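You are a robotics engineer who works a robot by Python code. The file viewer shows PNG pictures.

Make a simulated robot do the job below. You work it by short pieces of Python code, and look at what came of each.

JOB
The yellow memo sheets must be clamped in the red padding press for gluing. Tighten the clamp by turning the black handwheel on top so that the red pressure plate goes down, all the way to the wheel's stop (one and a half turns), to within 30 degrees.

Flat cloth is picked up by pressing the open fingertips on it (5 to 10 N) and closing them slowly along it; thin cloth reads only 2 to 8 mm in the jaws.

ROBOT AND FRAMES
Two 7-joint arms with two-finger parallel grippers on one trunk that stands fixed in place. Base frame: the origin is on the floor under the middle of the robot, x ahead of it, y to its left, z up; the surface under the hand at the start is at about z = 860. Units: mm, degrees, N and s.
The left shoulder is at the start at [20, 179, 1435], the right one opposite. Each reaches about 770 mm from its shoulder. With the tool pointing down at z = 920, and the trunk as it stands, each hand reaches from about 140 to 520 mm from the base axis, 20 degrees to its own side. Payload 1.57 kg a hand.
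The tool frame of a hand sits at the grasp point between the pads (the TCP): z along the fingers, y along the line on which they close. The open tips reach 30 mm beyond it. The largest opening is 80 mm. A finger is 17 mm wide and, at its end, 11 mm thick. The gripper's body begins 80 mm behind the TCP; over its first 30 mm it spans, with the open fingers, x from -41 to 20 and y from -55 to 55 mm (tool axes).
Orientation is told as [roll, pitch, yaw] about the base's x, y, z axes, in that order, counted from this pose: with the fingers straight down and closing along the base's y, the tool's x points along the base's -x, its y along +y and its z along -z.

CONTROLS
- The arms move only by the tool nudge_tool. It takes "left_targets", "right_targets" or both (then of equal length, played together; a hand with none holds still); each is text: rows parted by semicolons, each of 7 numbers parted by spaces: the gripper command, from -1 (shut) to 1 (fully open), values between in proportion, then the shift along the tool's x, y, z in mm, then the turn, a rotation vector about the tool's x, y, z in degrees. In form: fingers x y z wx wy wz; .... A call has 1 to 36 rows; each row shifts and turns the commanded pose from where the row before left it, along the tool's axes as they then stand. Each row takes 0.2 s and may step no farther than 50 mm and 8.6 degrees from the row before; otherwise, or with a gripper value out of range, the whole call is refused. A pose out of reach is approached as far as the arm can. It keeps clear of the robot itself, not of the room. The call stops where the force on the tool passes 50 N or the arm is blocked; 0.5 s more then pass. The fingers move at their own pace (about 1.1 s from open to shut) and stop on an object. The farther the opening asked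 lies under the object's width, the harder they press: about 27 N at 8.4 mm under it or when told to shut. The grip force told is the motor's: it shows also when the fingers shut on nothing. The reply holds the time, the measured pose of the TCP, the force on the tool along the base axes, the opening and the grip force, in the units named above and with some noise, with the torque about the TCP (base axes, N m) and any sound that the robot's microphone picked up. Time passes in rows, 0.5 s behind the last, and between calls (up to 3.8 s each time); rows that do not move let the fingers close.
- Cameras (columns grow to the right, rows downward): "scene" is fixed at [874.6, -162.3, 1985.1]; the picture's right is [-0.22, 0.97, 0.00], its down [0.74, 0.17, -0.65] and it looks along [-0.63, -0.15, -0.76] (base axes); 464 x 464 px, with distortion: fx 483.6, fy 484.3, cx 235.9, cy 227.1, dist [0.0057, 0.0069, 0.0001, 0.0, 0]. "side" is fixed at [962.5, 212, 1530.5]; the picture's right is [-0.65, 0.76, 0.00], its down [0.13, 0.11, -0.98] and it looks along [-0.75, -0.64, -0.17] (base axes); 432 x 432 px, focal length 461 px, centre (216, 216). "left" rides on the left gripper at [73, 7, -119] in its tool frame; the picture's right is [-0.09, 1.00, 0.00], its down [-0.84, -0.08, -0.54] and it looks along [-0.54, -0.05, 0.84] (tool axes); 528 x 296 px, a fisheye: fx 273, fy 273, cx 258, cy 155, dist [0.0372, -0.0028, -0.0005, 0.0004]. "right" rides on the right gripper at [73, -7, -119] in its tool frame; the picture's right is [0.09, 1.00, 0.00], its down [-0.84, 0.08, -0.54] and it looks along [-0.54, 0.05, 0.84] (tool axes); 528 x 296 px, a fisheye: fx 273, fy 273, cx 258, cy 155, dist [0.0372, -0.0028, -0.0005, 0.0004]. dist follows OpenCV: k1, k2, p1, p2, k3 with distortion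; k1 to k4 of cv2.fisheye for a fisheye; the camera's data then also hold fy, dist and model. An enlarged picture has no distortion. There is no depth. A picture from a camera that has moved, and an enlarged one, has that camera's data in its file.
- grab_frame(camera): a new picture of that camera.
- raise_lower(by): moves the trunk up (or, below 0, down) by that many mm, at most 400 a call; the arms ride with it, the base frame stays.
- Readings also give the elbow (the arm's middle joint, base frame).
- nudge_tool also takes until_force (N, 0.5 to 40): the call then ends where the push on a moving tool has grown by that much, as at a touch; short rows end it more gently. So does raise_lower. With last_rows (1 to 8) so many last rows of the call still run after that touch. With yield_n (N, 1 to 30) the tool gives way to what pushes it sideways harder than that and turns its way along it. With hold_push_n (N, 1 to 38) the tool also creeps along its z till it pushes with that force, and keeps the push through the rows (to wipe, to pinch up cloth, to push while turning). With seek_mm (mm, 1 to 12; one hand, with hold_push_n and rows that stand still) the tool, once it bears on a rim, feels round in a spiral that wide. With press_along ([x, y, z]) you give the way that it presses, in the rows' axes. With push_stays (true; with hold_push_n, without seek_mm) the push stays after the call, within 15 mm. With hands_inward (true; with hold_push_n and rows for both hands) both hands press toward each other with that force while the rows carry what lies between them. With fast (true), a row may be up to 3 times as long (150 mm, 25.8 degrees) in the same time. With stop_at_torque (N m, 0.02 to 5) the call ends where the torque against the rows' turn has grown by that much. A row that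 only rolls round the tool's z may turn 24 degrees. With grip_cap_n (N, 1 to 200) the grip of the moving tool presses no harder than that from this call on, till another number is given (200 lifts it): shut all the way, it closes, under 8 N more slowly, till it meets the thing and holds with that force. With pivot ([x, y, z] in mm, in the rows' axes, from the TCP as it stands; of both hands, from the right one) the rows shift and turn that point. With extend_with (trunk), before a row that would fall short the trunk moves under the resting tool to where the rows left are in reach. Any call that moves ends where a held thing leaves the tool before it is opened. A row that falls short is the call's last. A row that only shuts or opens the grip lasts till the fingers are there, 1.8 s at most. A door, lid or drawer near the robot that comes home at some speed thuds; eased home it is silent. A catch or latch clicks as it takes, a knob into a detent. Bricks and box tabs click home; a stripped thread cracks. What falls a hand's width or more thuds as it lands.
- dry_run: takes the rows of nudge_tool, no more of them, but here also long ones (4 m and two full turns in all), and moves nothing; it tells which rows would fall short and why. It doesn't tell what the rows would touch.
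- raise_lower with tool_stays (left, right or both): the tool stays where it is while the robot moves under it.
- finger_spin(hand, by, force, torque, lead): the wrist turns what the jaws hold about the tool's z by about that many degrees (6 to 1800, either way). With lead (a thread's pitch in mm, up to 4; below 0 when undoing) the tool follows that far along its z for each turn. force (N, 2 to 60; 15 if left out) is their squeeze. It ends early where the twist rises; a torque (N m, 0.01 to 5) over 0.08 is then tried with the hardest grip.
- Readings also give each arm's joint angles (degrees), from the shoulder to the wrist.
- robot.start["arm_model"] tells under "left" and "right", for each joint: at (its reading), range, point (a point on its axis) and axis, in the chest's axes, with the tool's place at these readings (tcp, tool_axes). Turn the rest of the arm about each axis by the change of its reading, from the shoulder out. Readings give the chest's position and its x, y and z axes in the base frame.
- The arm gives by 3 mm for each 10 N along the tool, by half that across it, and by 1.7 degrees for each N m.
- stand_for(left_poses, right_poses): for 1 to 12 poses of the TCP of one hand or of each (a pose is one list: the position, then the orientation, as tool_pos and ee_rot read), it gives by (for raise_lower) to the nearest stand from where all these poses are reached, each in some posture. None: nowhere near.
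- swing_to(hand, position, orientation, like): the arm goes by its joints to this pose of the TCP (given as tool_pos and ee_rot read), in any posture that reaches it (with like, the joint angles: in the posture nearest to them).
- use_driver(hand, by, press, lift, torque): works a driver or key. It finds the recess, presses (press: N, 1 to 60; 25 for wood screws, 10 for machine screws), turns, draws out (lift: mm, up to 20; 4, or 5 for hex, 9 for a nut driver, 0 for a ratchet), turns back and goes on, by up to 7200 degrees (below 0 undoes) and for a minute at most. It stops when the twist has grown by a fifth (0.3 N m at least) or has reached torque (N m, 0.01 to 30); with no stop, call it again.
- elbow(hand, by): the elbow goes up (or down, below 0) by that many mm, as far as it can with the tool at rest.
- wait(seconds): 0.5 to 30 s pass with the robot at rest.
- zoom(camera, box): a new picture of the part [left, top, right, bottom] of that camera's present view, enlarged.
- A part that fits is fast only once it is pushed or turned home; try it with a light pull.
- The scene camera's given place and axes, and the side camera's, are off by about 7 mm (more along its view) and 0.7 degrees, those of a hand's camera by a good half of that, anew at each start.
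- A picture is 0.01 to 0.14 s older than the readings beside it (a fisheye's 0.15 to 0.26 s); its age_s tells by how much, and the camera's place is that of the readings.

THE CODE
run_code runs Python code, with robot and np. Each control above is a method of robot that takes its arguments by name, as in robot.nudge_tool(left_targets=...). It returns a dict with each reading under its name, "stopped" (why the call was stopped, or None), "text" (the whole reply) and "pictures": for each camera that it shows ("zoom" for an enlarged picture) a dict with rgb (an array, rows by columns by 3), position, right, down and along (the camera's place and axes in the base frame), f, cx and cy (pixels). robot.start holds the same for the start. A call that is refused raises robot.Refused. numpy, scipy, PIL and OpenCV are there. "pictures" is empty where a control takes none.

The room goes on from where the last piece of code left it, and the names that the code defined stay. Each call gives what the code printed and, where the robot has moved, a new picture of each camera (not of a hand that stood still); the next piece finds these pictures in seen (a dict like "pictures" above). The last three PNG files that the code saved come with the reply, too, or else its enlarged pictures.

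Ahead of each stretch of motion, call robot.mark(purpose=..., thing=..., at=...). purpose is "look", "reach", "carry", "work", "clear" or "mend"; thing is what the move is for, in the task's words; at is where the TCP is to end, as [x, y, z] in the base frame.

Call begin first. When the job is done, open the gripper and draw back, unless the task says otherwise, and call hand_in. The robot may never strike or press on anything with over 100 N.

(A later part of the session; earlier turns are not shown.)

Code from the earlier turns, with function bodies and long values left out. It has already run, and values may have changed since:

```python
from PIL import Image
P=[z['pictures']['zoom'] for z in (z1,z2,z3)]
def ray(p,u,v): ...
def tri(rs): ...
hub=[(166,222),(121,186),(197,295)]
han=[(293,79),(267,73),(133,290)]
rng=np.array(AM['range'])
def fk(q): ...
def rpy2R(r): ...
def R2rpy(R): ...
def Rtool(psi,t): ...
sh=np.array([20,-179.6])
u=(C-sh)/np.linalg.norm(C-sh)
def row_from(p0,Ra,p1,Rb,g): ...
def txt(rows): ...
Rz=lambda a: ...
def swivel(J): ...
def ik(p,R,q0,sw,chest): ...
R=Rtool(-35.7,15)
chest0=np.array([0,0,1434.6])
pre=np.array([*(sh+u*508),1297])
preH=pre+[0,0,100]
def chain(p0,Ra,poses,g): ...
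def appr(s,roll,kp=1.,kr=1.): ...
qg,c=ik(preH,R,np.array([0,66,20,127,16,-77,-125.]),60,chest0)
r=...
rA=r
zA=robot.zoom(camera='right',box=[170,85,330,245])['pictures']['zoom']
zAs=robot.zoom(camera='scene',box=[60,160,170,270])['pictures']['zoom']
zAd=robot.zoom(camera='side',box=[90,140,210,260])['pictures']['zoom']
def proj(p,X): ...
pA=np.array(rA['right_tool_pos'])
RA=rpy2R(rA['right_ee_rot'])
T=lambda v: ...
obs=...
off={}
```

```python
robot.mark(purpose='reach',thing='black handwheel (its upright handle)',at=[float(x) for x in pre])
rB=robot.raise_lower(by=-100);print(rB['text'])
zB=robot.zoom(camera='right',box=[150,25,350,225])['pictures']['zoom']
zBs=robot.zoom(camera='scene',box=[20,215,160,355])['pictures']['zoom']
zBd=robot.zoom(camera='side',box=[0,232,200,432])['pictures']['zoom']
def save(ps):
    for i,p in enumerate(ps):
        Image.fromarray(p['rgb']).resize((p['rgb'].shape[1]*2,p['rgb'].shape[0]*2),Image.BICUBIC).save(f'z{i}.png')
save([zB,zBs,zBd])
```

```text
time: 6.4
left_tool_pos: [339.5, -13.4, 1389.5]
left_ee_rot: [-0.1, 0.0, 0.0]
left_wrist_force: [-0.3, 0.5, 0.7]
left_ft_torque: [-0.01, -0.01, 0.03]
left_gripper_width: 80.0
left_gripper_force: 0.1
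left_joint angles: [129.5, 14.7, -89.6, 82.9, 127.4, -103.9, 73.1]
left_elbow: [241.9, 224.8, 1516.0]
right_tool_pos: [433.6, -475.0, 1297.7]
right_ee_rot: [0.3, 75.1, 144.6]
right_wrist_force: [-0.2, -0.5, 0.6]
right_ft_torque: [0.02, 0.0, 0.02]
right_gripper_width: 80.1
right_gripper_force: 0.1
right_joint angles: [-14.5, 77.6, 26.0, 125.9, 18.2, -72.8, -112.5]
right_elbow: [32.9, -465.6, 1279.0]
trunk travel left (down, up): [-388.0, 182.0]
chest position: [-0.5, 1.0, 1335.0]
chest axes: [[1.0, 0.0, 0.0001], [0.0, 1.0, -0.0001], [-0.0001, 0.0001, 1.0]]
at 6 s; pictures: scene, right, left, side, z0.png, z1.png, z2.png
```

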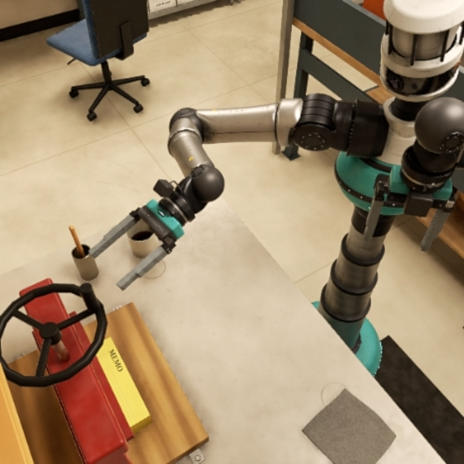

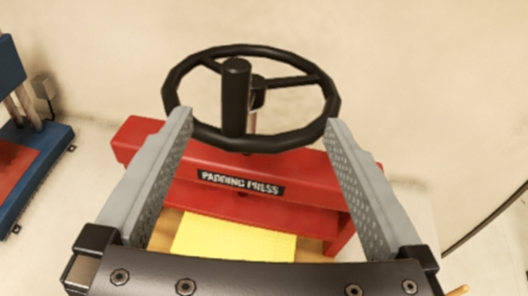

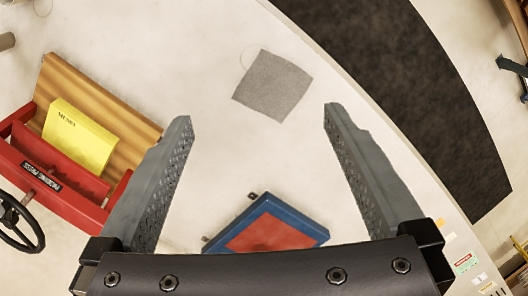

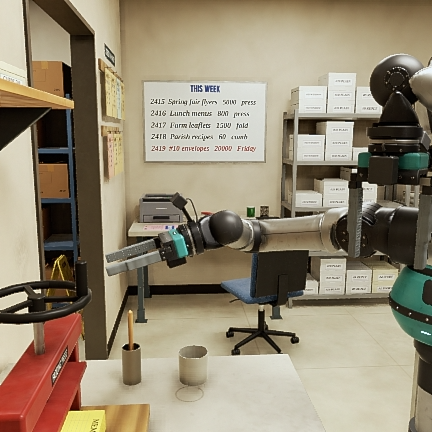

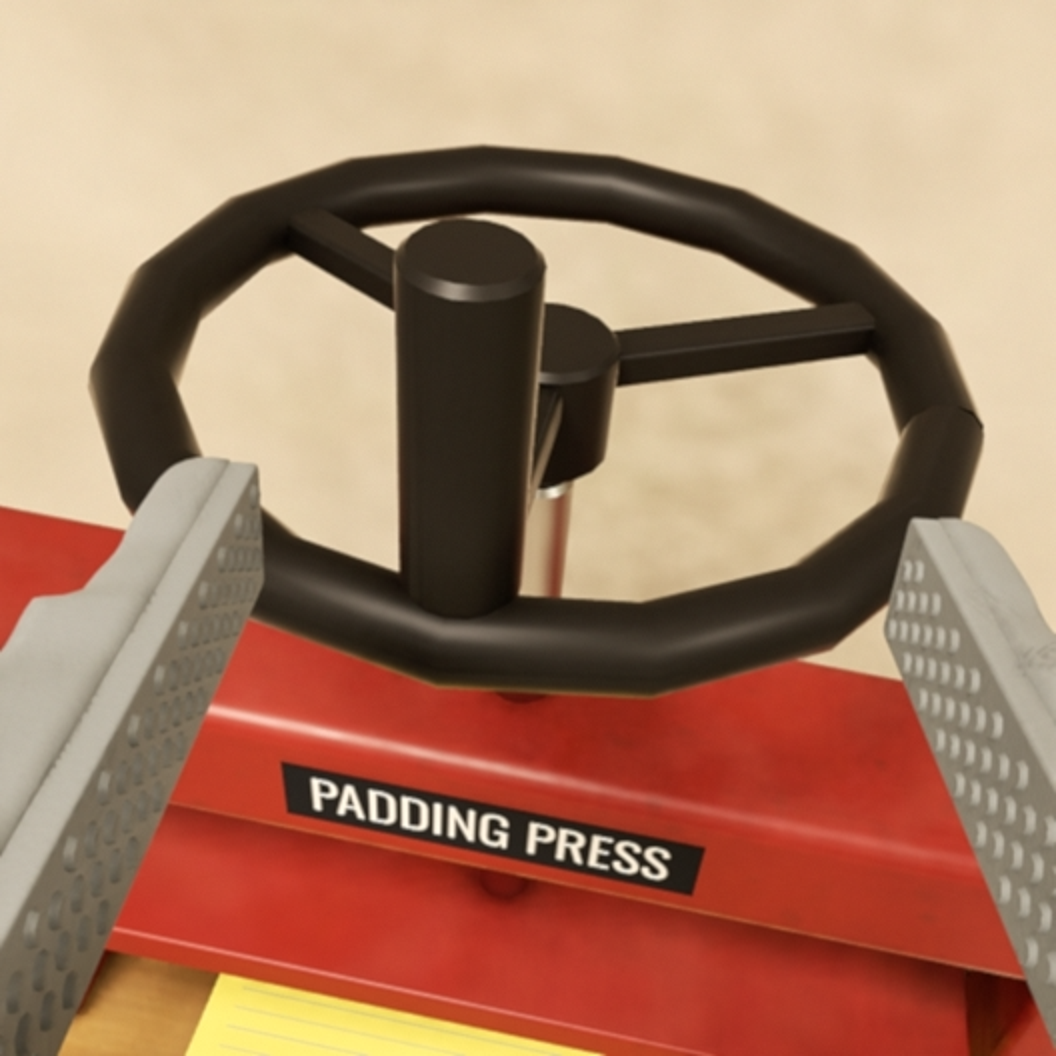

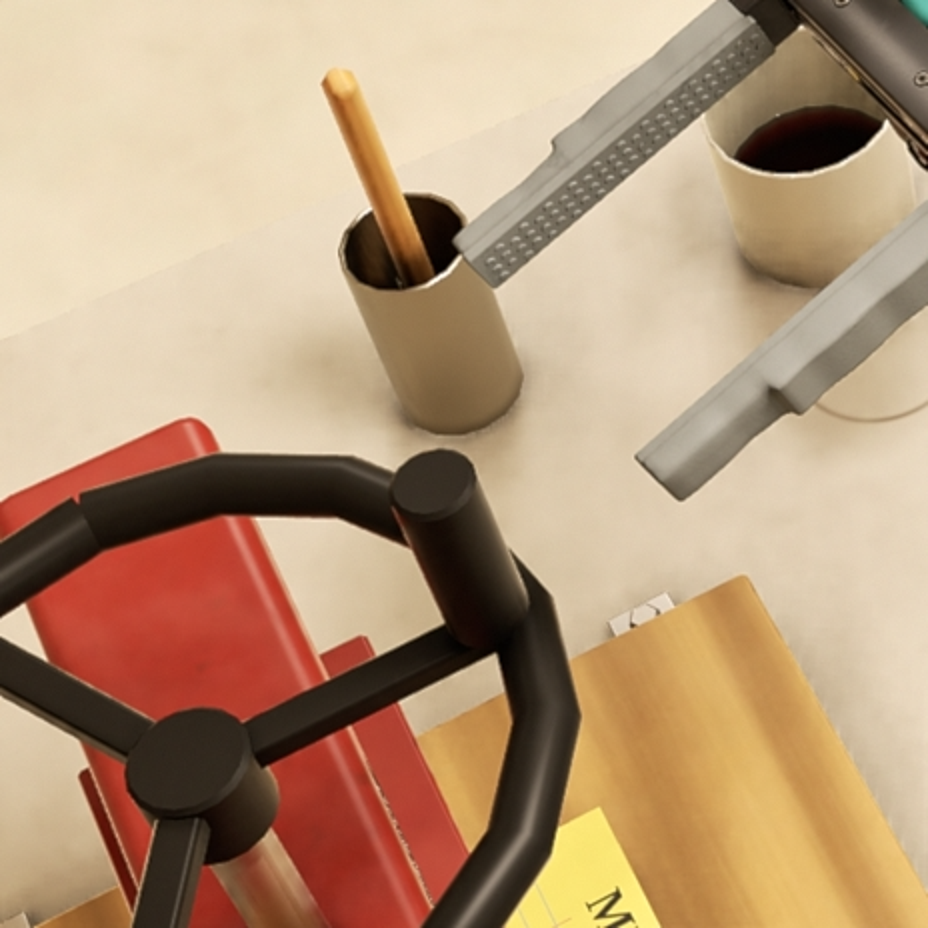

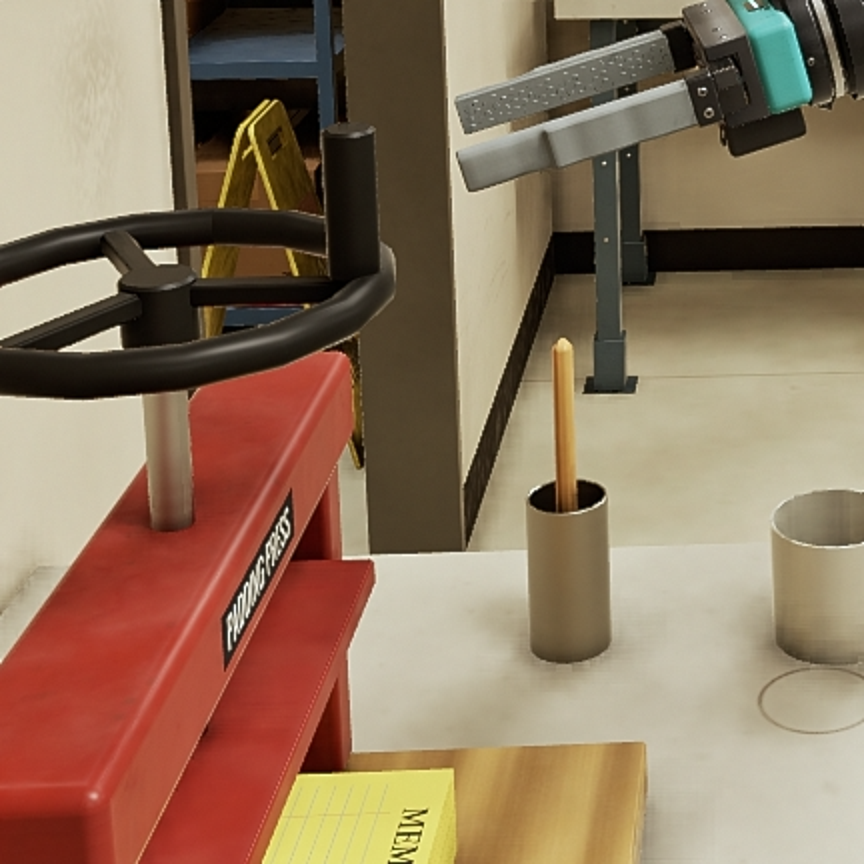

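```python
pB=np.array(rB['right_tool_pos']);RB=rpy2R(rB['right_ee_rot'])
T=lambda v:pB+RB@np.array(v,float)
obs={'scene':(zBs,[((8.5,40,30),(464,256)),((-8.5,40,30),(496,288)),((8.5,-40,30),(635,457))]),
 'side':(zBd,[((8.5,40,30),(456,99)),((8.5,-40,30),(456,151)),((-8.5,-51,30),(469,192))])}
offB={'hand':off['hand']}
for k,(p,L) in obs.items():
    es=[]
    for v,q in L:
        o,d=ray(p,q[0]/2,q[1]/2);X=T(v);e=(X-o)-d*((X-o)@d);es.append(e);print(k,v,e)
    offB[k]=np.mean(es,0)
def rr_(p,k,q): o,d=ray(p,q[0]/2,q[1]/2);return o+offB[k],d
hb,e1=tri([rr_(zBs,'scene',(188,761)),rr_(zBd,'side',(157,277)),rr_(zB,'hand',(556,340)),rr_(zA,'hand',(516,390))])
hd,e2=tri([rr_(zBs,'scene',(433,484)),rr_(zBd,'side',(348,130)),rr_(zB,'hand',(469,254)),rr_(zA,'hand',(430,474))])
print(hb,e1,hd,e2,np.linalg.norm((hd-hb)[:2]),np.degrees(np.arctan2(*(hd-hb)[1::-1])))
print('hand only',tri([rr_(zB,'hand',(556,340)),rr_(zA,'hand',(516,390))]),tri([rr_(zB,'hand',(469,254)),rr_(zA,'hand',(430,474))]))
plate0=tri([rr_(zBs,'scene',(364,636)),rr_(zBd,'side',(372,561))]);print('plate',plate0)
print('memo',tri([rr_(zBs,'scene',(599,808)),rr_(zBd,'side',(453,769))]))
print('board',tri([rr_(zBs,'scene',(746,575)),rr_(zBd,'side',(645,742))]))
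print('handle dia',152/2/zB['f']*((hd-zB['position'])@zB['along']))
```

```text
scene (8.5, 40, 30) [ 9.31  3.6  -8.09]
scene (-8.5, 40, 30) [ 9.01  2.56 -7.18]
scene (8.5, -40, 30) [ 7.97  1.25 -5.23]
side (8.5, 40, 30) [-0.28 -0.34  1.68]
side (8.5, -40, 30) [-1.1  -0.3   3.09]
side (-8.5, -51, 30) [-0.72 -0.05  1.51]
[ 562.51 -563.14 1239.49] [2.2, 1.1, 0.6, 1.0] [ 505.01 -504.6  1302.73] [1.5, 0.2, 0.7, 1.7] 82.05241200205575 134.4867129954242
hand only (array([ 563.7 , -564.9 , 1238.26]), [0.1, 0.1]) (array([ 504.87, -505.2 , 1303.05]), [1.1, 1.1])
plate (array([ 415.1 , -641.13, 1025.91]), [2.1, 2.1])
memo (array([ 417.21, -574.13,  935.7 ]), [2.2, 2.2])
board (array([ 288.23, -575.87,  888.43]), [2.4, 2.4])
handle dia 22.027364352653166
at 6 s; pictures: none, as the robot has not moved
```

```python
C=np.array([562.6,-563.3]);H0=np.array([505.0,-504.9]);Rr=float(np.linalg.norm(H0-C));a0=float(np.degrees(np.arctan2(*(H0-C)[::-1])));print(Rr,a0)
G=np.array([*H0,1277.])
ss=[0.1,0.3,0.55,0.78,0.93,1.0]
poses=[(pB+(G-pB)*s,R) for s in ss]
rows=chain(pB,RB,poses,[0.8,0.6,0.4,0.2,0.1,0.0])+[[-1,0,0,0,0,0,0]]
circ=[(np.array([*(C+Rr*np.array([np.cos(a),np.sin(a)])),1277]),R) for a in np.radians(a0-np.arange(30,571,30))]
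print(robot.dry_run(right_targets=txt(chain(pB,RB,poses+circ,1)))['text'])
robot.mark(purpose='reach',thing='black handwheel (its upright handle)',at=[float(x) for x in G])
r=robot.nudge_tool(right_targets=txt(rows),grip_cap_n=15)
def show(r):
    print('t',r['time'],'stopped',r['stopped'])
    for l in r['text'].split('\n'):
        if not l.startswith(('left_','chest axes','time','trunk')): print('  ',l)
show(r)
```

```text
82.02633723384216 134.60486295749254
every row is in reach
t 9.5 stopped None
   right_tool_pos: [503.9, -504.5, 1275.4]
   right_ee_rot: [-0.4, 75.1, 144.1]
   right_wrist_force: [-0.3, 0.0, 0.3]
   right_ft_torque: [-0.01, 0.0, 0.02]
   right_gripper_width: 21.9
   right_gripper_force: 13.7
   right_joint angles: [-28.7, 107.2, 16.2, 106.4, 17.6, -54.7, -79.4]
   right_elbow: [90.7, -456.9, 1403.4]
   right joints allow a turn about the tool's z of: [260.0, -140.0]
   chest position: [-0.3, 0.9, 1334.9]
at 10 s; pictures: scene, right, side
```

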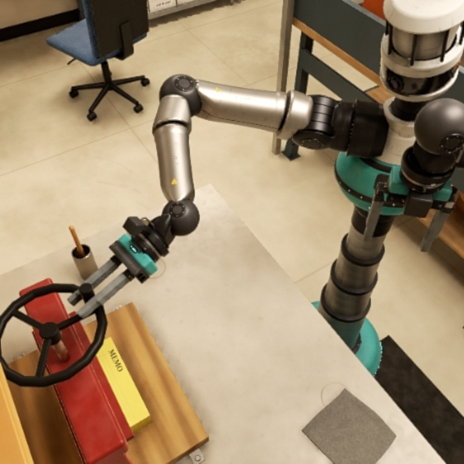

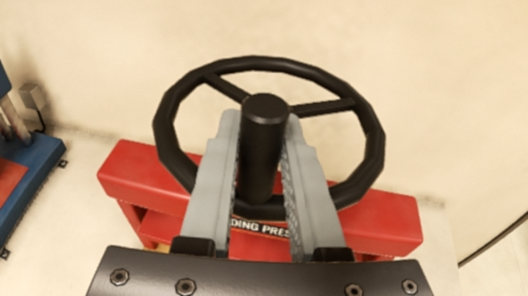

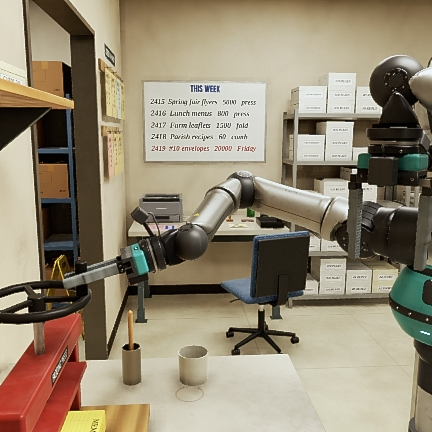

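```python
zg0=robot.zoom(camera='right',box=[185,60,345,220])['pictures']['zoom']
def onc(th,z,Cc=None,rad=None):
    Cc=C if Cc is None else Cc;rad=Rr if rad is None else rad
    a=np.radians(a0-th);return np.array([*(Cc+rad*np.array([np.cos(a),np.sin(a)])),z])
pcmd=np.array(r['right_tool_pos']);Rcmd=rpy2R(r['right_ee_rot'])
dG=pcmd-onc(0,pcmd[2]);zc=pcmd[2]
poses=[(onc(th,zc)+dG,Rcmd) for th in np.linspace(0,40,13)[1:]]
robot.mark(purpose='work',thing='black handwheel',at=[float(x) for x in poses[-1][0]])
r=robot.nudge_tool(right_targets=txt(chain(pcmd,Rcmd,poses,-1)),until_force=25);show(r)
pcmd=poses[-1][0];print(pcmd)
def look():
    a=robot.zoom(camera='right',box=[185,60,345,220])['pictures']['zoom']
    b=robot.zoom(camera='scene',box=[0,250,160,410])['pictures']['zoom']
    c=robot.zoom(camera='side',box=[0,232,200,432])['pictures']['zoom']
    save([a,b,c]);return a,b,c
L1=look()
```

```text
t 12.3 stopped None
   right_tool_pos: [552.8, -483.6, 1276.3]
   right_ee_rot: [-0.2, 75.0, 143.6]
   right_wrist_force: [-4.4, -2.4, 1.0]
   right_ft_torque: [0.0, 0.02, -0.14]
   right_gripper_width: 21.1
   right_gripper_force: 15.4
   right_joint angles: [-42.9, 121.1, 23.3, 97.1, 21.8, -53.4, -69.9]
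   right_elbow: [147.3, -425.1, 1434.7]
   right joints allow a turn about the tool's z of: [260.0, -130.0]
   chest position: [-0.5, -0.1, 1334.4]
[ 554.91 -481.14 1275.4 ]
at 12 s; pictures: scene, right, side, z0.png, z1.png, z2.png
```

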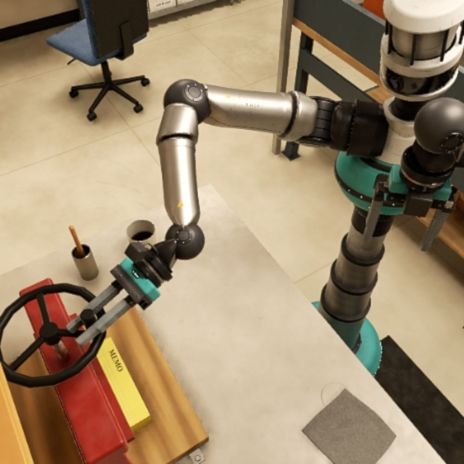

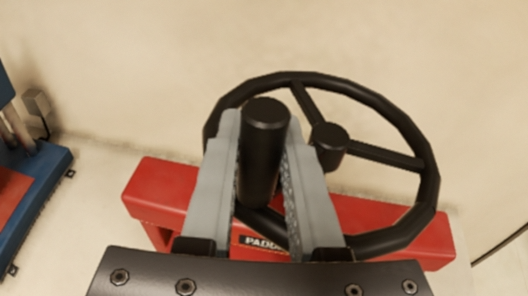

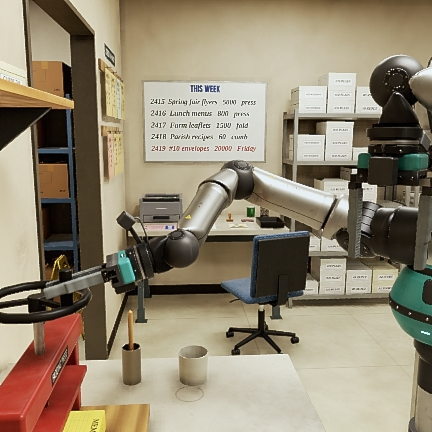

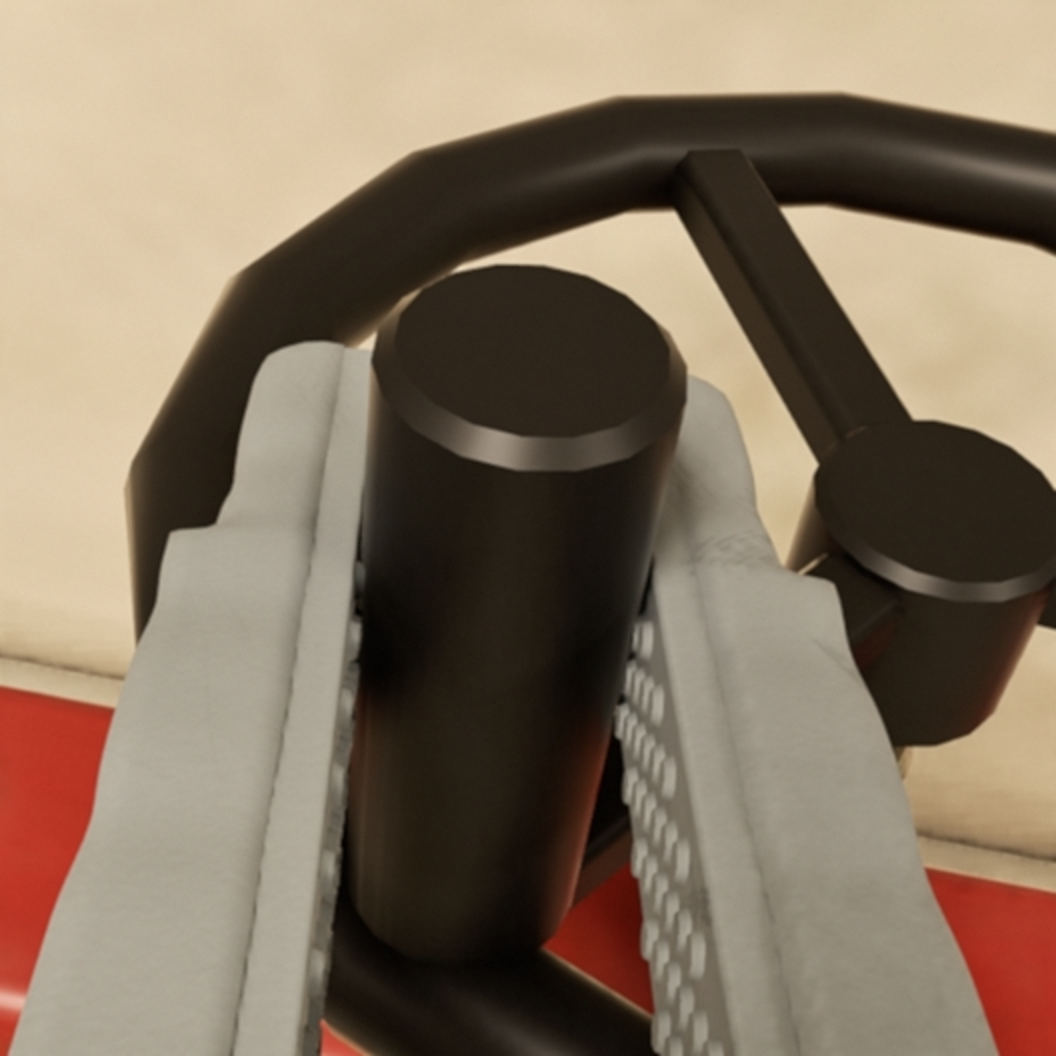

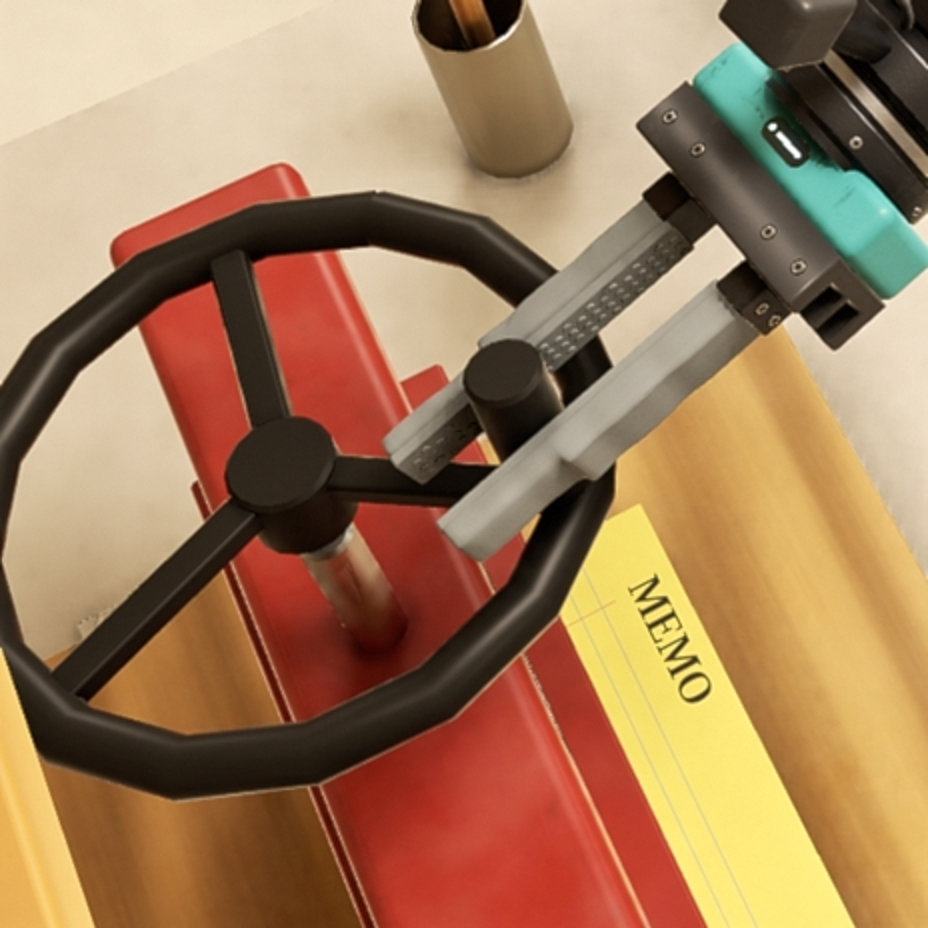

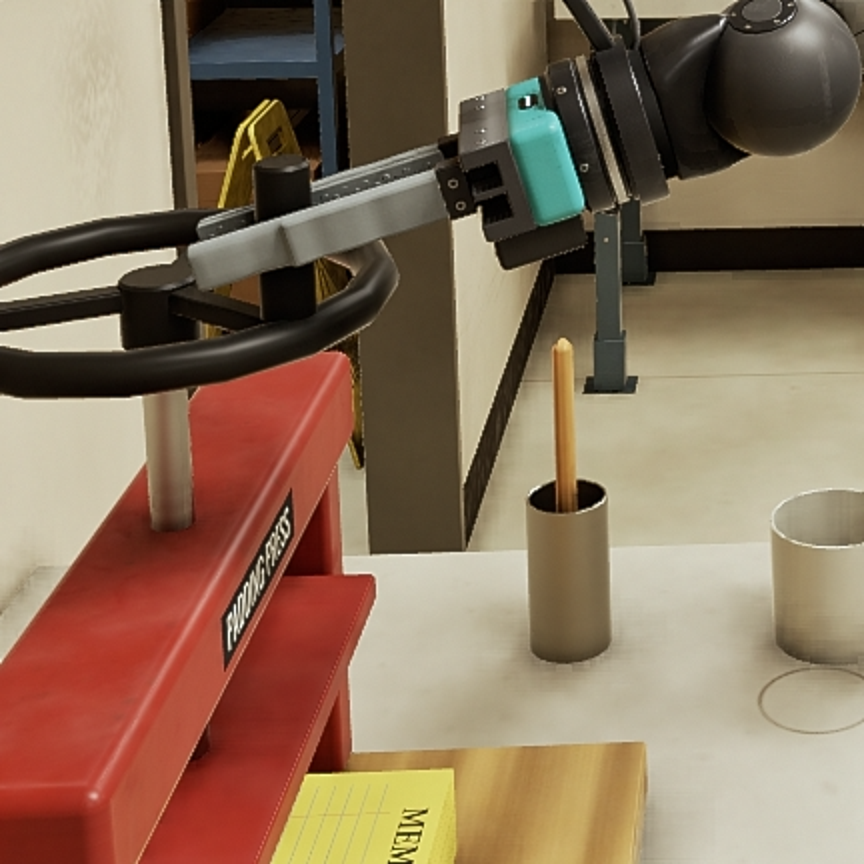

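```python
def z_at(p,k,q,xy):
    o,d=rr_(p,k,q);t=((xy-o[:2])@d[:2])/(d[:2]@d[:2]);return (o+t*d)[2]
print(z_at(zBd,'side',(372,561),plate0[0][:2]),z_at(L1[2],'side',(372,576),plate0[0][:2]))
def ang(p,q):
    o,d=rr_(p,'scene',q);X=o+d*(1302.7-o[2])/d[2];v=X[:2]-C;return X,np.linalg.norm(v),(a0-np.degrees(np.arctan2(v[1],v[0])))%360
print(ang(zBs,(433,484)),ang(L1[1],(503,371)))
poses=[(onc(th,zc)+dG,Rcmd) for th in np.linspace(40,550,35)[1:]]
print(robot.dry_run(right_targets=txt(chain(pcmd,Rcmd,poses,-1)))['text'])
zl=robot.zoom(camera='left',box=[0,70,150,220])['pictures']['zoom']
save([zg0,zl])
```

```text
1025.3551710043025 1016.9542154019509
(array([ 505.56, -502.9 , 1302.7 ]), np.float64(83.07847880074205), np.float64(1.2439851042479972)) (array([ 550.43, -479.96, 1302.7 ]), np.float64(84.2228049504073), np.float64(36.29940416780043))
every row is in reach
at 12 s; pictures: scene, side, z0.png, z1.png
```

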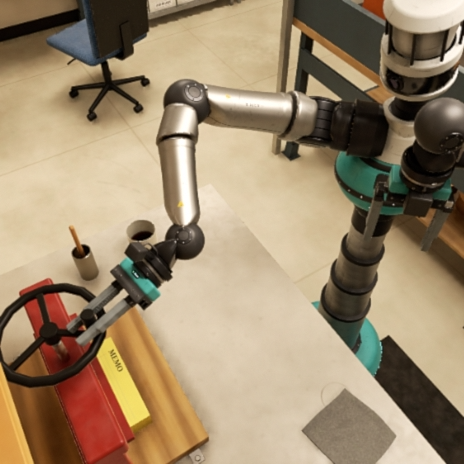

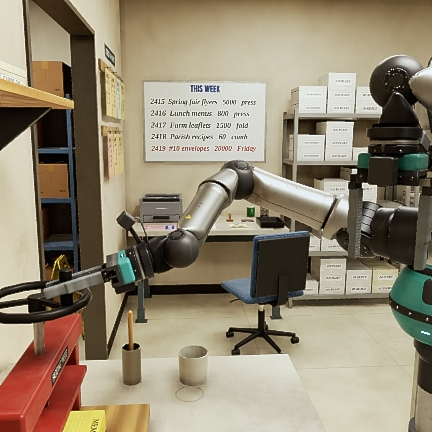

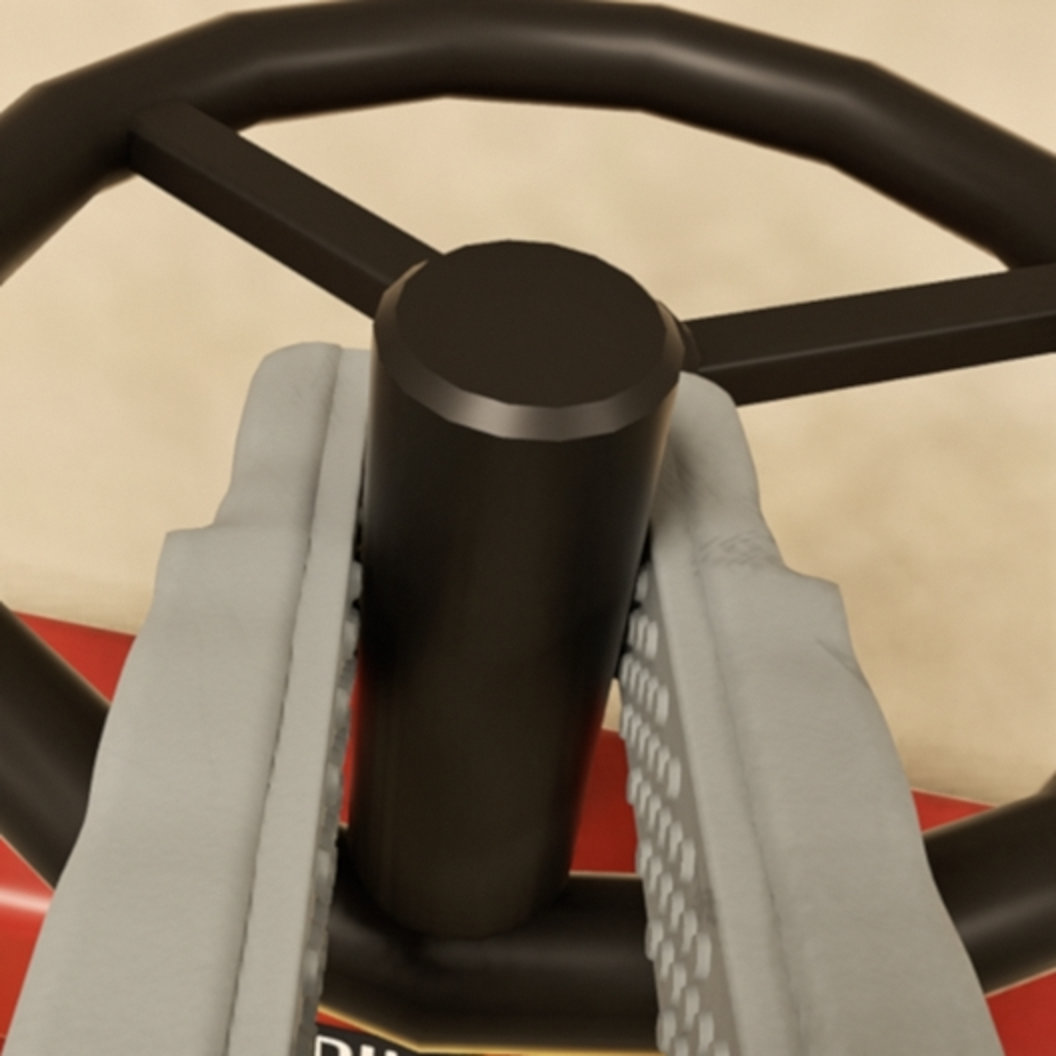

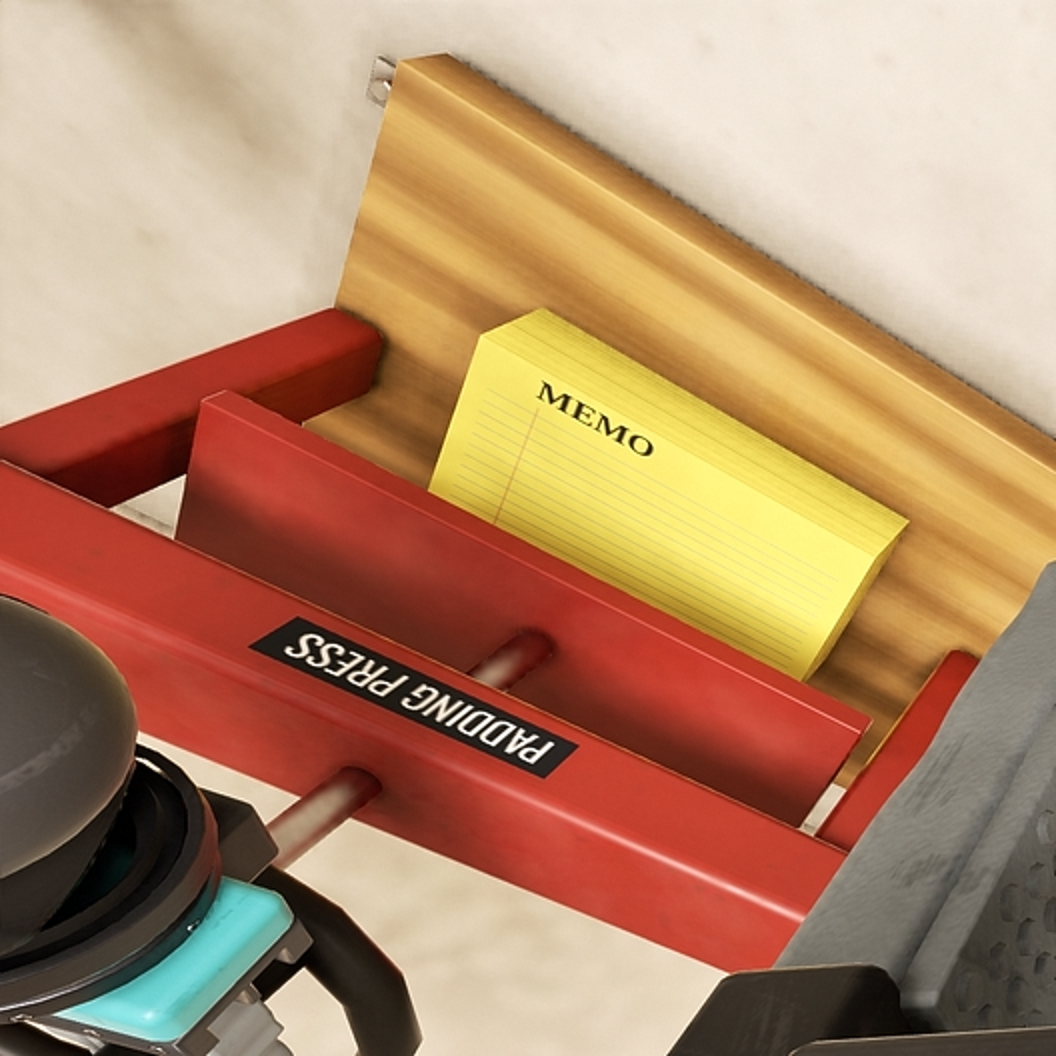

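```python
def crank(th0,th1,n,**kw):
    global pcmd
    poses=[(onc(th,zc)+dG,Rcmd) for th in np.linspace(th0,th1,n+1)[1:]]
    robot.mark(purpose='work',thing='black handwheel',at=[float(x) for x in poses[-1][0]])
    r=robot.nudge_tool(right_targets=txt(chain(pcmd,Rcmd,poses,-1)),**kw);show(r)
    pcmd=poses[-1][0];print('cmd',pcmd)
    v=np.array(r['right_tool_pos'])[:2]-C;er=v/np.linalg.norm(v);et=np.array([er[1],-er[0]]);F=np.array(r['right_wrist_force'])[:2]
    print('tcp angle',(a0-np.degrees(np.arctan2(v[1],v[0])))%360,'radius',np.linalg.norm(v),'F rad,tan',F@er,F@et)
    return r
r=crank(40,150,32,until_force=25)
L2=look()
```

```text
t 19.4 stopped stopped in row 32 (right hand): the force on the tool changed by as much as was asked; the commanded pose now lies on the row's line, as far along as the tool got
   right_tool_pos: [649.7, -576.2, 1275.2]
   right_ee_rot: [0.0, 75.0, 144.6]
   right_wrist_force: [6.1, -3.0, 1.2]
   right_ft_torque: [-0.05, 0.1, -0.09]
   right_gripper_width: 21.8
   right_gripper_force: 17.0
   right_joint angles: [-67.5, 139.6, 19.8, 43.4, 43.3, -17.0, -73.5]
   right_elbow: [242.5, -363.3, 1397.5]
   right joints allow a turn about the tool's z of: [240.0, -120.0]
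   chest position: [0.7, -1.0, 1334.0]
   stopped in row 32 (right hand): the force on the tool changed by as much as was asked; the commanded pose now lies on the row's line, as far along as the tool got
cmd [ 640.58 -584.68 1275.4 ]
tcp angle 143.02944793289163 radius 88.05009937529887 F rad,tan 6.473700814015301 2.0739329233650814
at 19 s; pictures: scene, right, side, z0.png, z1.png, z2.png
```

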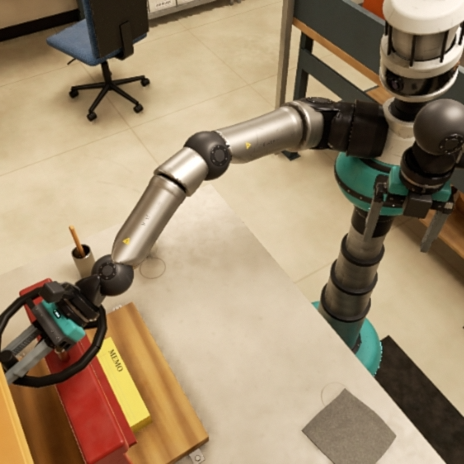

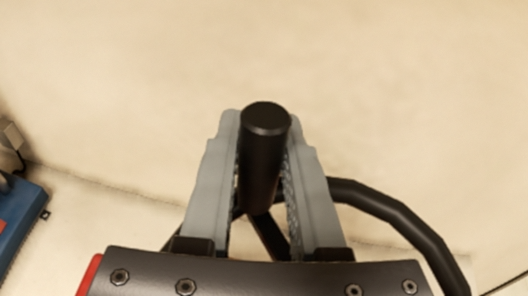

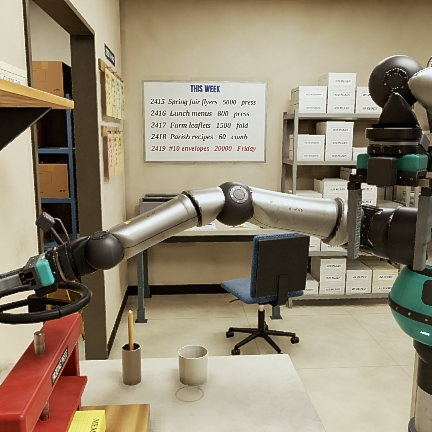

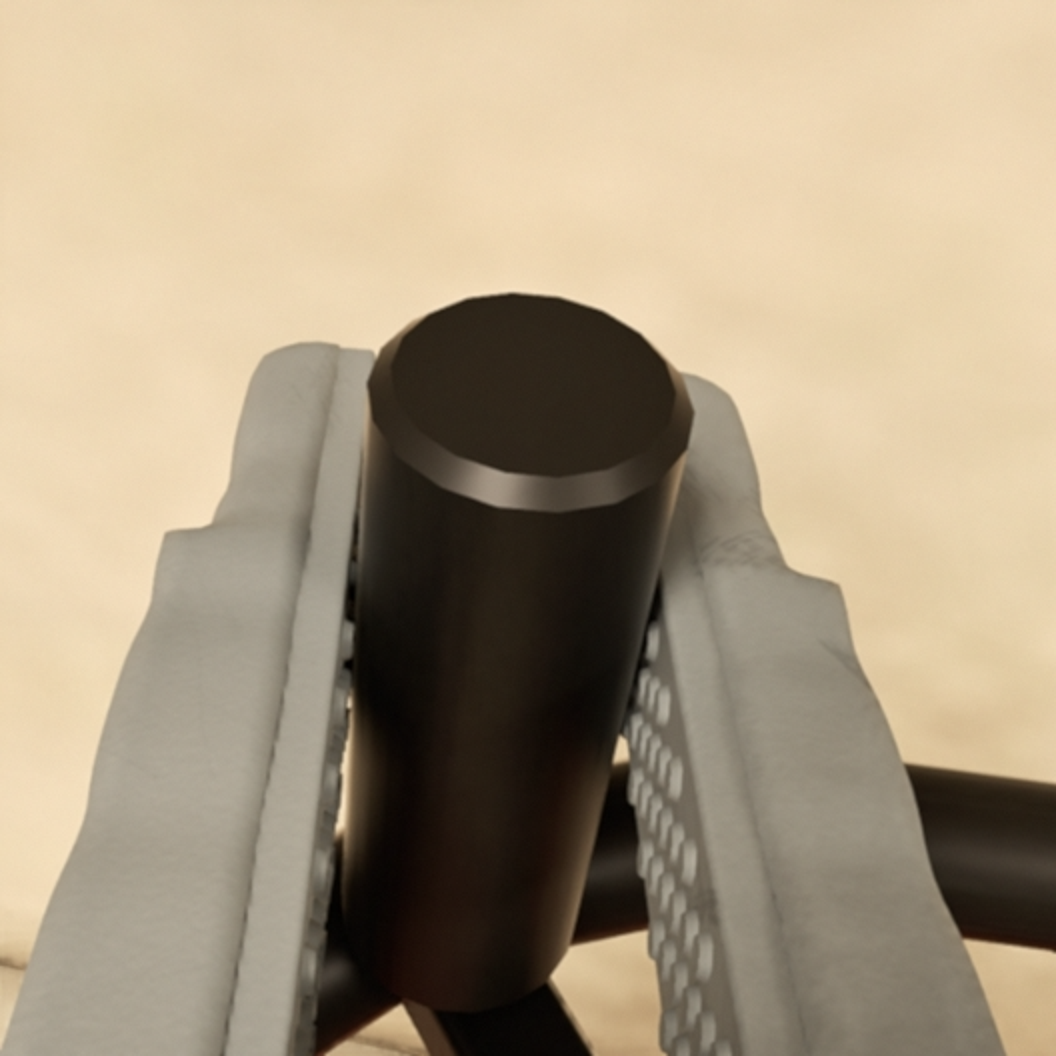

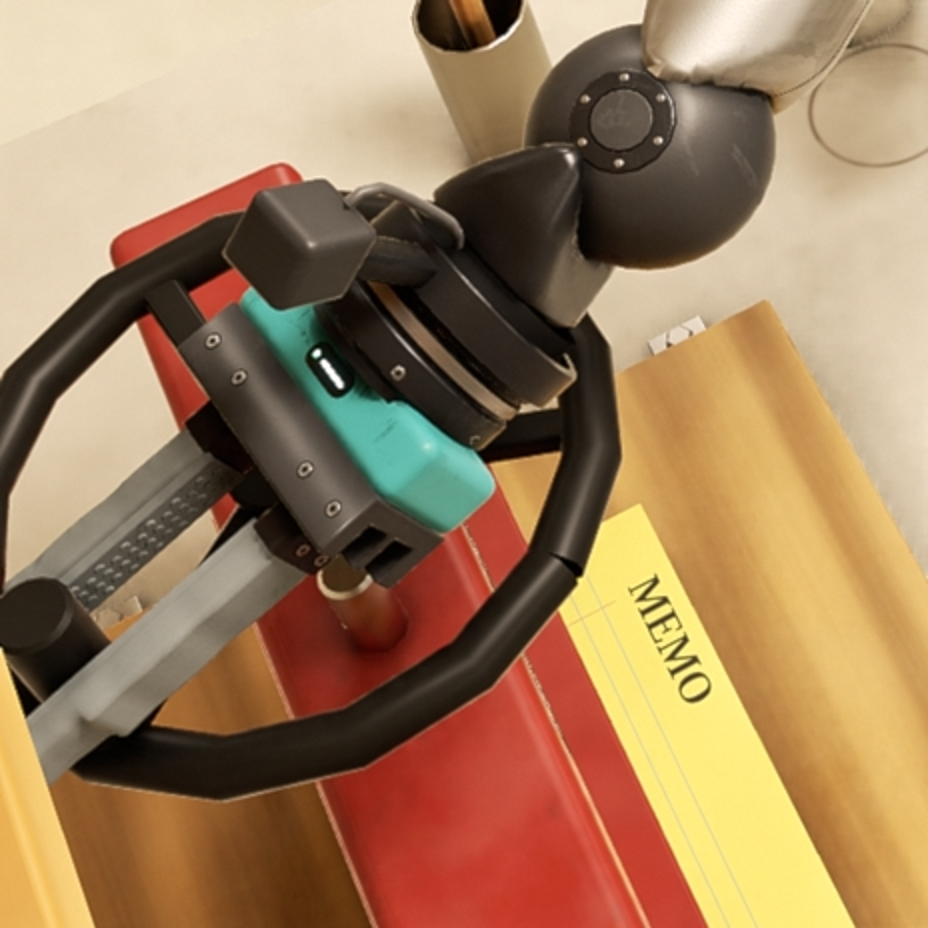

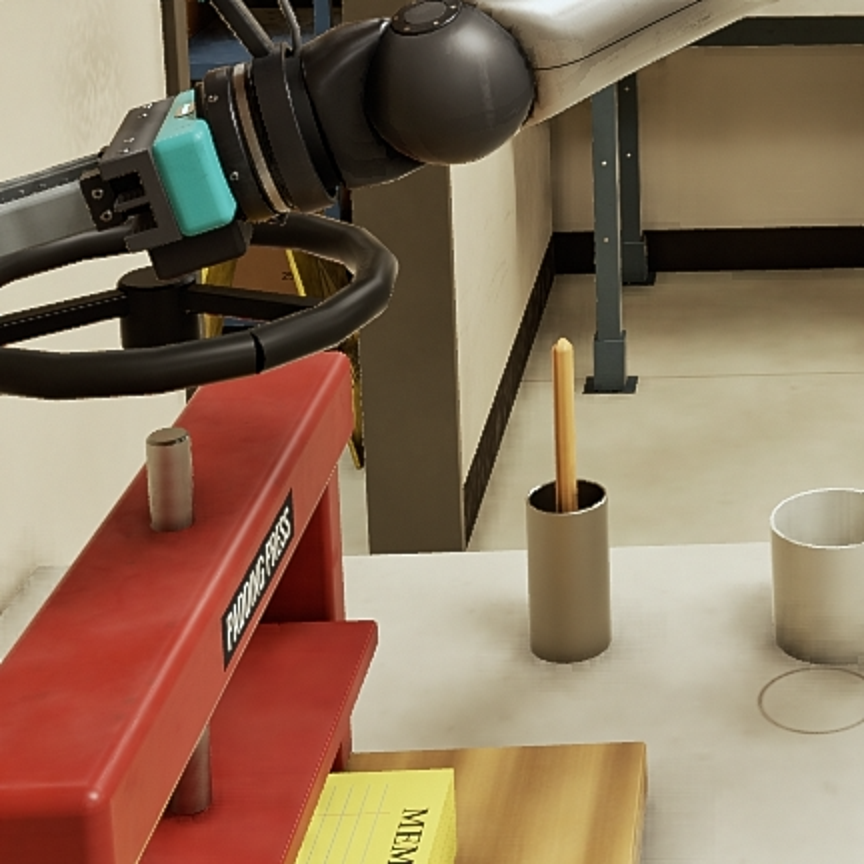

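```python
r2=r
def seat(p,q,r):
    o,d=rr_(p,'hand',q);X=o+d*(1302.7-o[2])/d[2];v=X[:2]-C
    return dict(X=X,rad=np.linalg.norm(v),ang=(a0-np.degrees(np.arctan2(v[1],v[0])))%360,along=(X[:2]-np.array(r)[:2])@u)
print(seat(zg0,(530,323),[503.9,-504.5]));print(seat(L1[0],(531,351),[552.8,-483.6]));print(seat(L2[0],(532,384),r2['right_tool_pos']))
print(ang(L2[1],(33,613)),z_at(L2[2],'side',(375,622),plate0[0][:2]))
pm=np.array(r2['right_tool_pos']);ch=np.array(r2['chest position'])
print('fk',fk(np.array(r2['right_joint angles']))[0]+ch, 'at B',fk(np.array(rB['right_joint angles']))[0]+np.array(rB['chest position'])-pB)
s0=np.array([20,-179.2,0])
ref=np.linalg.norm(np.array([*(sh+u*770),1385])-210*R[:,2]-s0-np.array([-0.2,-0.4,1434.6]))-4;print('max wrist',ref)
for L in (30,40,50):
    d=np.array([*u,0])*L
    t=robot.dry_run(right_targets=txt([[-1,*(Rcmd.T@d),0,0,0]]))['text']
    print(L,t[:100],'| if cmd=measured',round(np.linalg.norm(pm+d-210*Rcmd[:,2]-s0-ch)-ref,1),'| if on line',round(np.linalg.norm(onc(143,zc)+dG+d-210*Rcmd[:,2]-s0-ch)-ref,1))
```

```text
{'X': array([ 507.21, -506.17, 1302.7 ]), 'rad': np.float64(79.56980474479195), 'ang': np.float64(0.49206208593574274), 'along': np.float64(3.6669671798371075)}
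{'X': array([ 552.55, -483.06, 1302.7 ]), 'rad': np.float64(80.87020248185301), 'ang': np.float64(37.466394488243324), 'along': np.float64(-0.5192961813004278)}
{'X': array([ 645.19, -572.18, 1302.7 ]), 'rad': np.float64(83.06100722501976), 'ang': np.float64(140.73979271069229), 'along': np.float64(-6.013101701746384)}
(array([ 643.78, -568.2 , 1302.7 ]), np.float64(81.32695192271463), np.float64(138.06255195186114)) 990.8080046180355
fk [ 650.39 -575.96 1275.97] at B [-0.96  0.81  0.52]
max wrist 563.3384329168799
30 right hand would fall short: row 1 (row 1: joint 1 at its end (1 is at the shoulder); short by 29.0  | if cmd=measured 7.4 | if on line 0.7
40 right hand would fall short: row 1 (row 1: joint 1 at its end (1 is at the shoulder); short by 39.0  | if cmd=measured 17.4 | if on line 10.6
50 right hand would fall short: row 1 (row 1: joint 1 at its end (1 is at the shoulder); short by 49.0  | if cmd=measured 27.3 | if on line 20.6
at 19 s; pictures: scene, side
```

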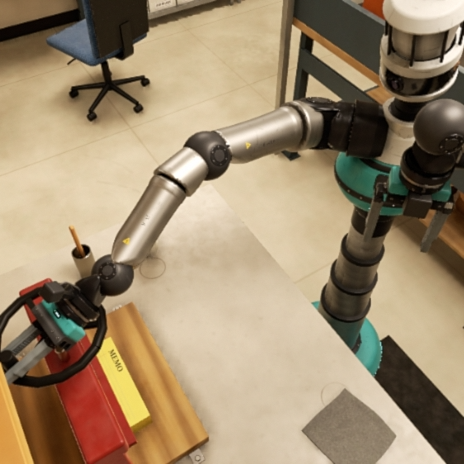

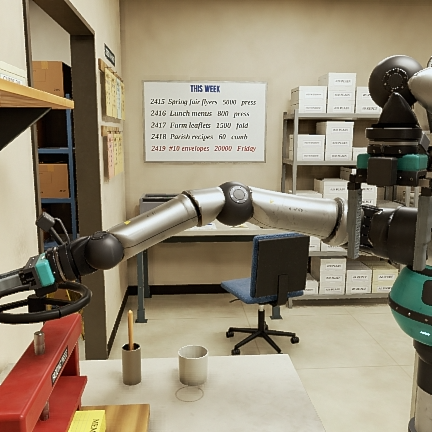

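```python
qn=np.array(r2['right_joint angles']);print('swivel',swivel(fk(qn)[2]))
Rm=rpy2R(r2['right_ee_rot']);qq=qn
for sw in range(130,-1,-10):
    qq,c=ik(pm,Rm,qq,sw,ch);print(sw,qq.round(),round(c,2),(fk(qq)[2][3]+ch).round())
U=np.array([*u,0])
for dl in (6,0):
    ths=np.linspace(143,360,31)[1:]
    poses=[(onc(th,zc)+U*np.interp(th,[143,200],[6,dl]),Rm) for th in ths]
    print(dl,robot.dry_run(right_targets=txt(chain(pm,Rm,poses,-1)))['text'])
print(robot.dry_run(right_targets=txt([[-1,*(Rm.T@U*3),0,0,0]]*10))['text'])
print(robot.dry_run(right_targets=txt([[-1,0,0,0,0,0,0]]))['text'])
```

```text
swivel 146.91688418407867
130 [-66. 137.  24.  47.  40. -19. -75.] 30.6 [ 232. -371. 1400.]
120 [-66. 135.  27.  48.  39. -21. -78.] 66.35 [ 228. -376. 1399.]
110 [-66. 134.  30.  49.  39. -21. -80.] 119.56 [ 225. -380. 1398.]
100 [-66. 133.  32.  50.  39. -22. -82.] 191.68 [ 222. -383. 1397.]
90 [-66. 132.  34.  51.  38. -23. -84.] 283.7 [ 220. -385. 1397.]
80 [-66. 131.  35.  51.  38. -23. -85.] 396.37 [ 217. -388. 1396.]
70 [-66. 131.  36.  52.  38. -24. -86.] 530.23 [ 215. -390. 1396.]
60 [-66. 130.  38.  53.  38. -24. -87.] 685.72 [ 213. -392. 1395.]
50 [-66. 130.  39.  53.  38. -25. -88.] 863.18 [ 211. -394. 1395.]
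40 [-66. 129.  40.  54.  38. -25. -89.] 1062.88 [ 210. -395. 1394.]
30 [-66. 129.  40.  54.  38. -25. -90.] 1285.07 [ 208. -397. 1394.]
20 [-66. 128.  41.  54.  38. -25. -91.] 1529.93 [ 207. -398. 1394.]
10 [-66. 128.  42.  55.  38. -26. -92.] 1797.64 [ 205. -399. 1393.]
0 [-66. 127.  43.  55.  39. -26. -93.] 2088.34 [ 204. -400. 1393.]
6 right hand would fall short: row 2 (row 2: joint 1, 2 at its end (1 is at the shoulder); short by 6.0 mm and 0.0 degrees; another posture of the arm reaches the last pose; with extend_with the robot looks for a place from which the rows are in reach)
0 every row is in reach
right hand would fall short: row 2, 8 (row 2: joint 1, 2 at its end (1 is at the shoulder); short by 4.0 mm and 0.0 degrees; no clear posture reaches the last pose from here; with extend_with the robot looks for a place from which the rows are in reach)
every row is in reach
at 19 s; pictures: scene, side
```

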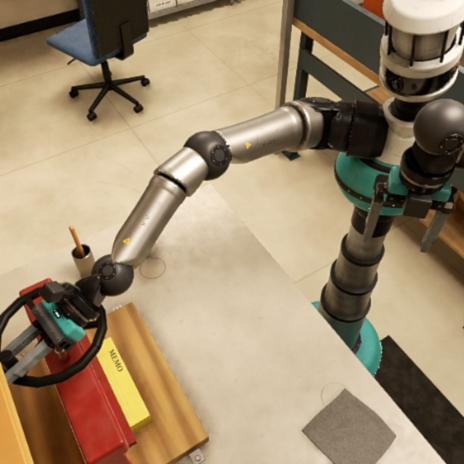

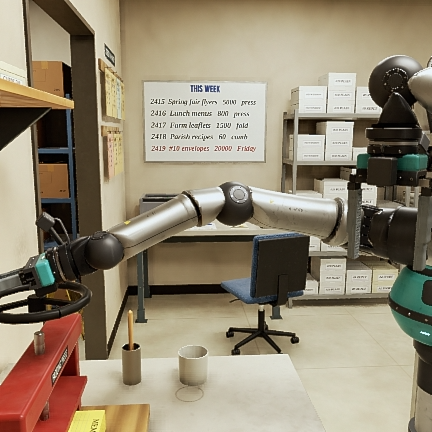

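```python
for dz in (0,-40,-70,-100):
    for th,dl in ((110,6),(143,7),(170,6),(185,7),(200,3)):
        best=None;qq=qn.copy()
        for sw in range(115,186,5):
            q,c=ik(onc(th,zc)+U*dl,Rm,qn,sw,ch+[0,0,dz])
            if c<1e-2:
                m=np.minimum(q-rng[:,0],rng[:,1]-q).min()
                if best is None or m>best[0]: best=(round(float(m),1),sw,q.round())
        print(dz,th,best,round(np.linalg.norm(onc(th,zc)+U*dl-210*Rm[:,2]-s0-ch-[0,0,dz]),1))
```

```text
0 110 (6.7, 145, array([-59., 140.,  17.,  60.,  33., -28., -63.])) 513.0
0 143 None 542.3
0 170 None 548.8
0 185 None 547.4
0 200 (5.2, 160, array([-61., 136.,   0.,  47.,   7.,  -9., -27.])) 536.3
-40 110 (9.4, 135, array([-57., 136.,  26.,  60.,  42., -30., -80.])) 514.2
-40 143 (3.7, 155, array([-62., 143.,  10.,  42.,  62., -13., -84.])) 543.4
-40 170 (2.0, 165, array([-64., 143.,  -0.,  36.,  82.,  -5., -96.])) 550.0
-40 185 (3.6, 160, array([-62., 139.,   3.,  38.,  75.,  -5., -95.])) 548.5
-40 200 (10.2, 155, array([-56., 136.,   2.,  46.,  39.,  -7., -63.])) 537.5
-70 110 (11.2, 130, array([-55., 135.,  30.,  58.,  48., -31., -91.])) 517.2
-70 143 (5.1, 145, array([ -61.,  141.,   19.,   40.,   74.,  -16., -106.])) 546.2
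-70 170 (4.0, 160, array([ -62.,  142.,    4.,   33.,  113.,   -8., -132.])) 552.7
-70 185 (5.8, 160, array([ -60.,  140.,    2.,   35.,  120.,   -6., -139.])) 551.3
-70 200 (12.4, 145, array([ -54.,  133.,   10.,   44.,   75.,   -9., -109.])) 540.3
-100 110 (12.0, 125, array([ -54.,  135.,   35.,   56.,   54.,  -32., -102.])) 521.8
-100 143 (5.9, 140, array([ -60.,  141.,   23.,   36.,   86.,  -19., -123.])) 550.7
-100 170 (4.3, 155, array([ -62.,  142.,    9.,   28.,  128.,  -13., -151.])) 557.1
-100 185 (6.4, 155, array([ -60.,  140.,    6.,   30.,  133.,  -12., -157.])) 555.7
-100 200 (13.6, 140, array([ -52.,  133.,   15.,   41.,   95.,  -13., -133.])) 544.8
at 19 s; pictures: none, as the robot has not moved
```

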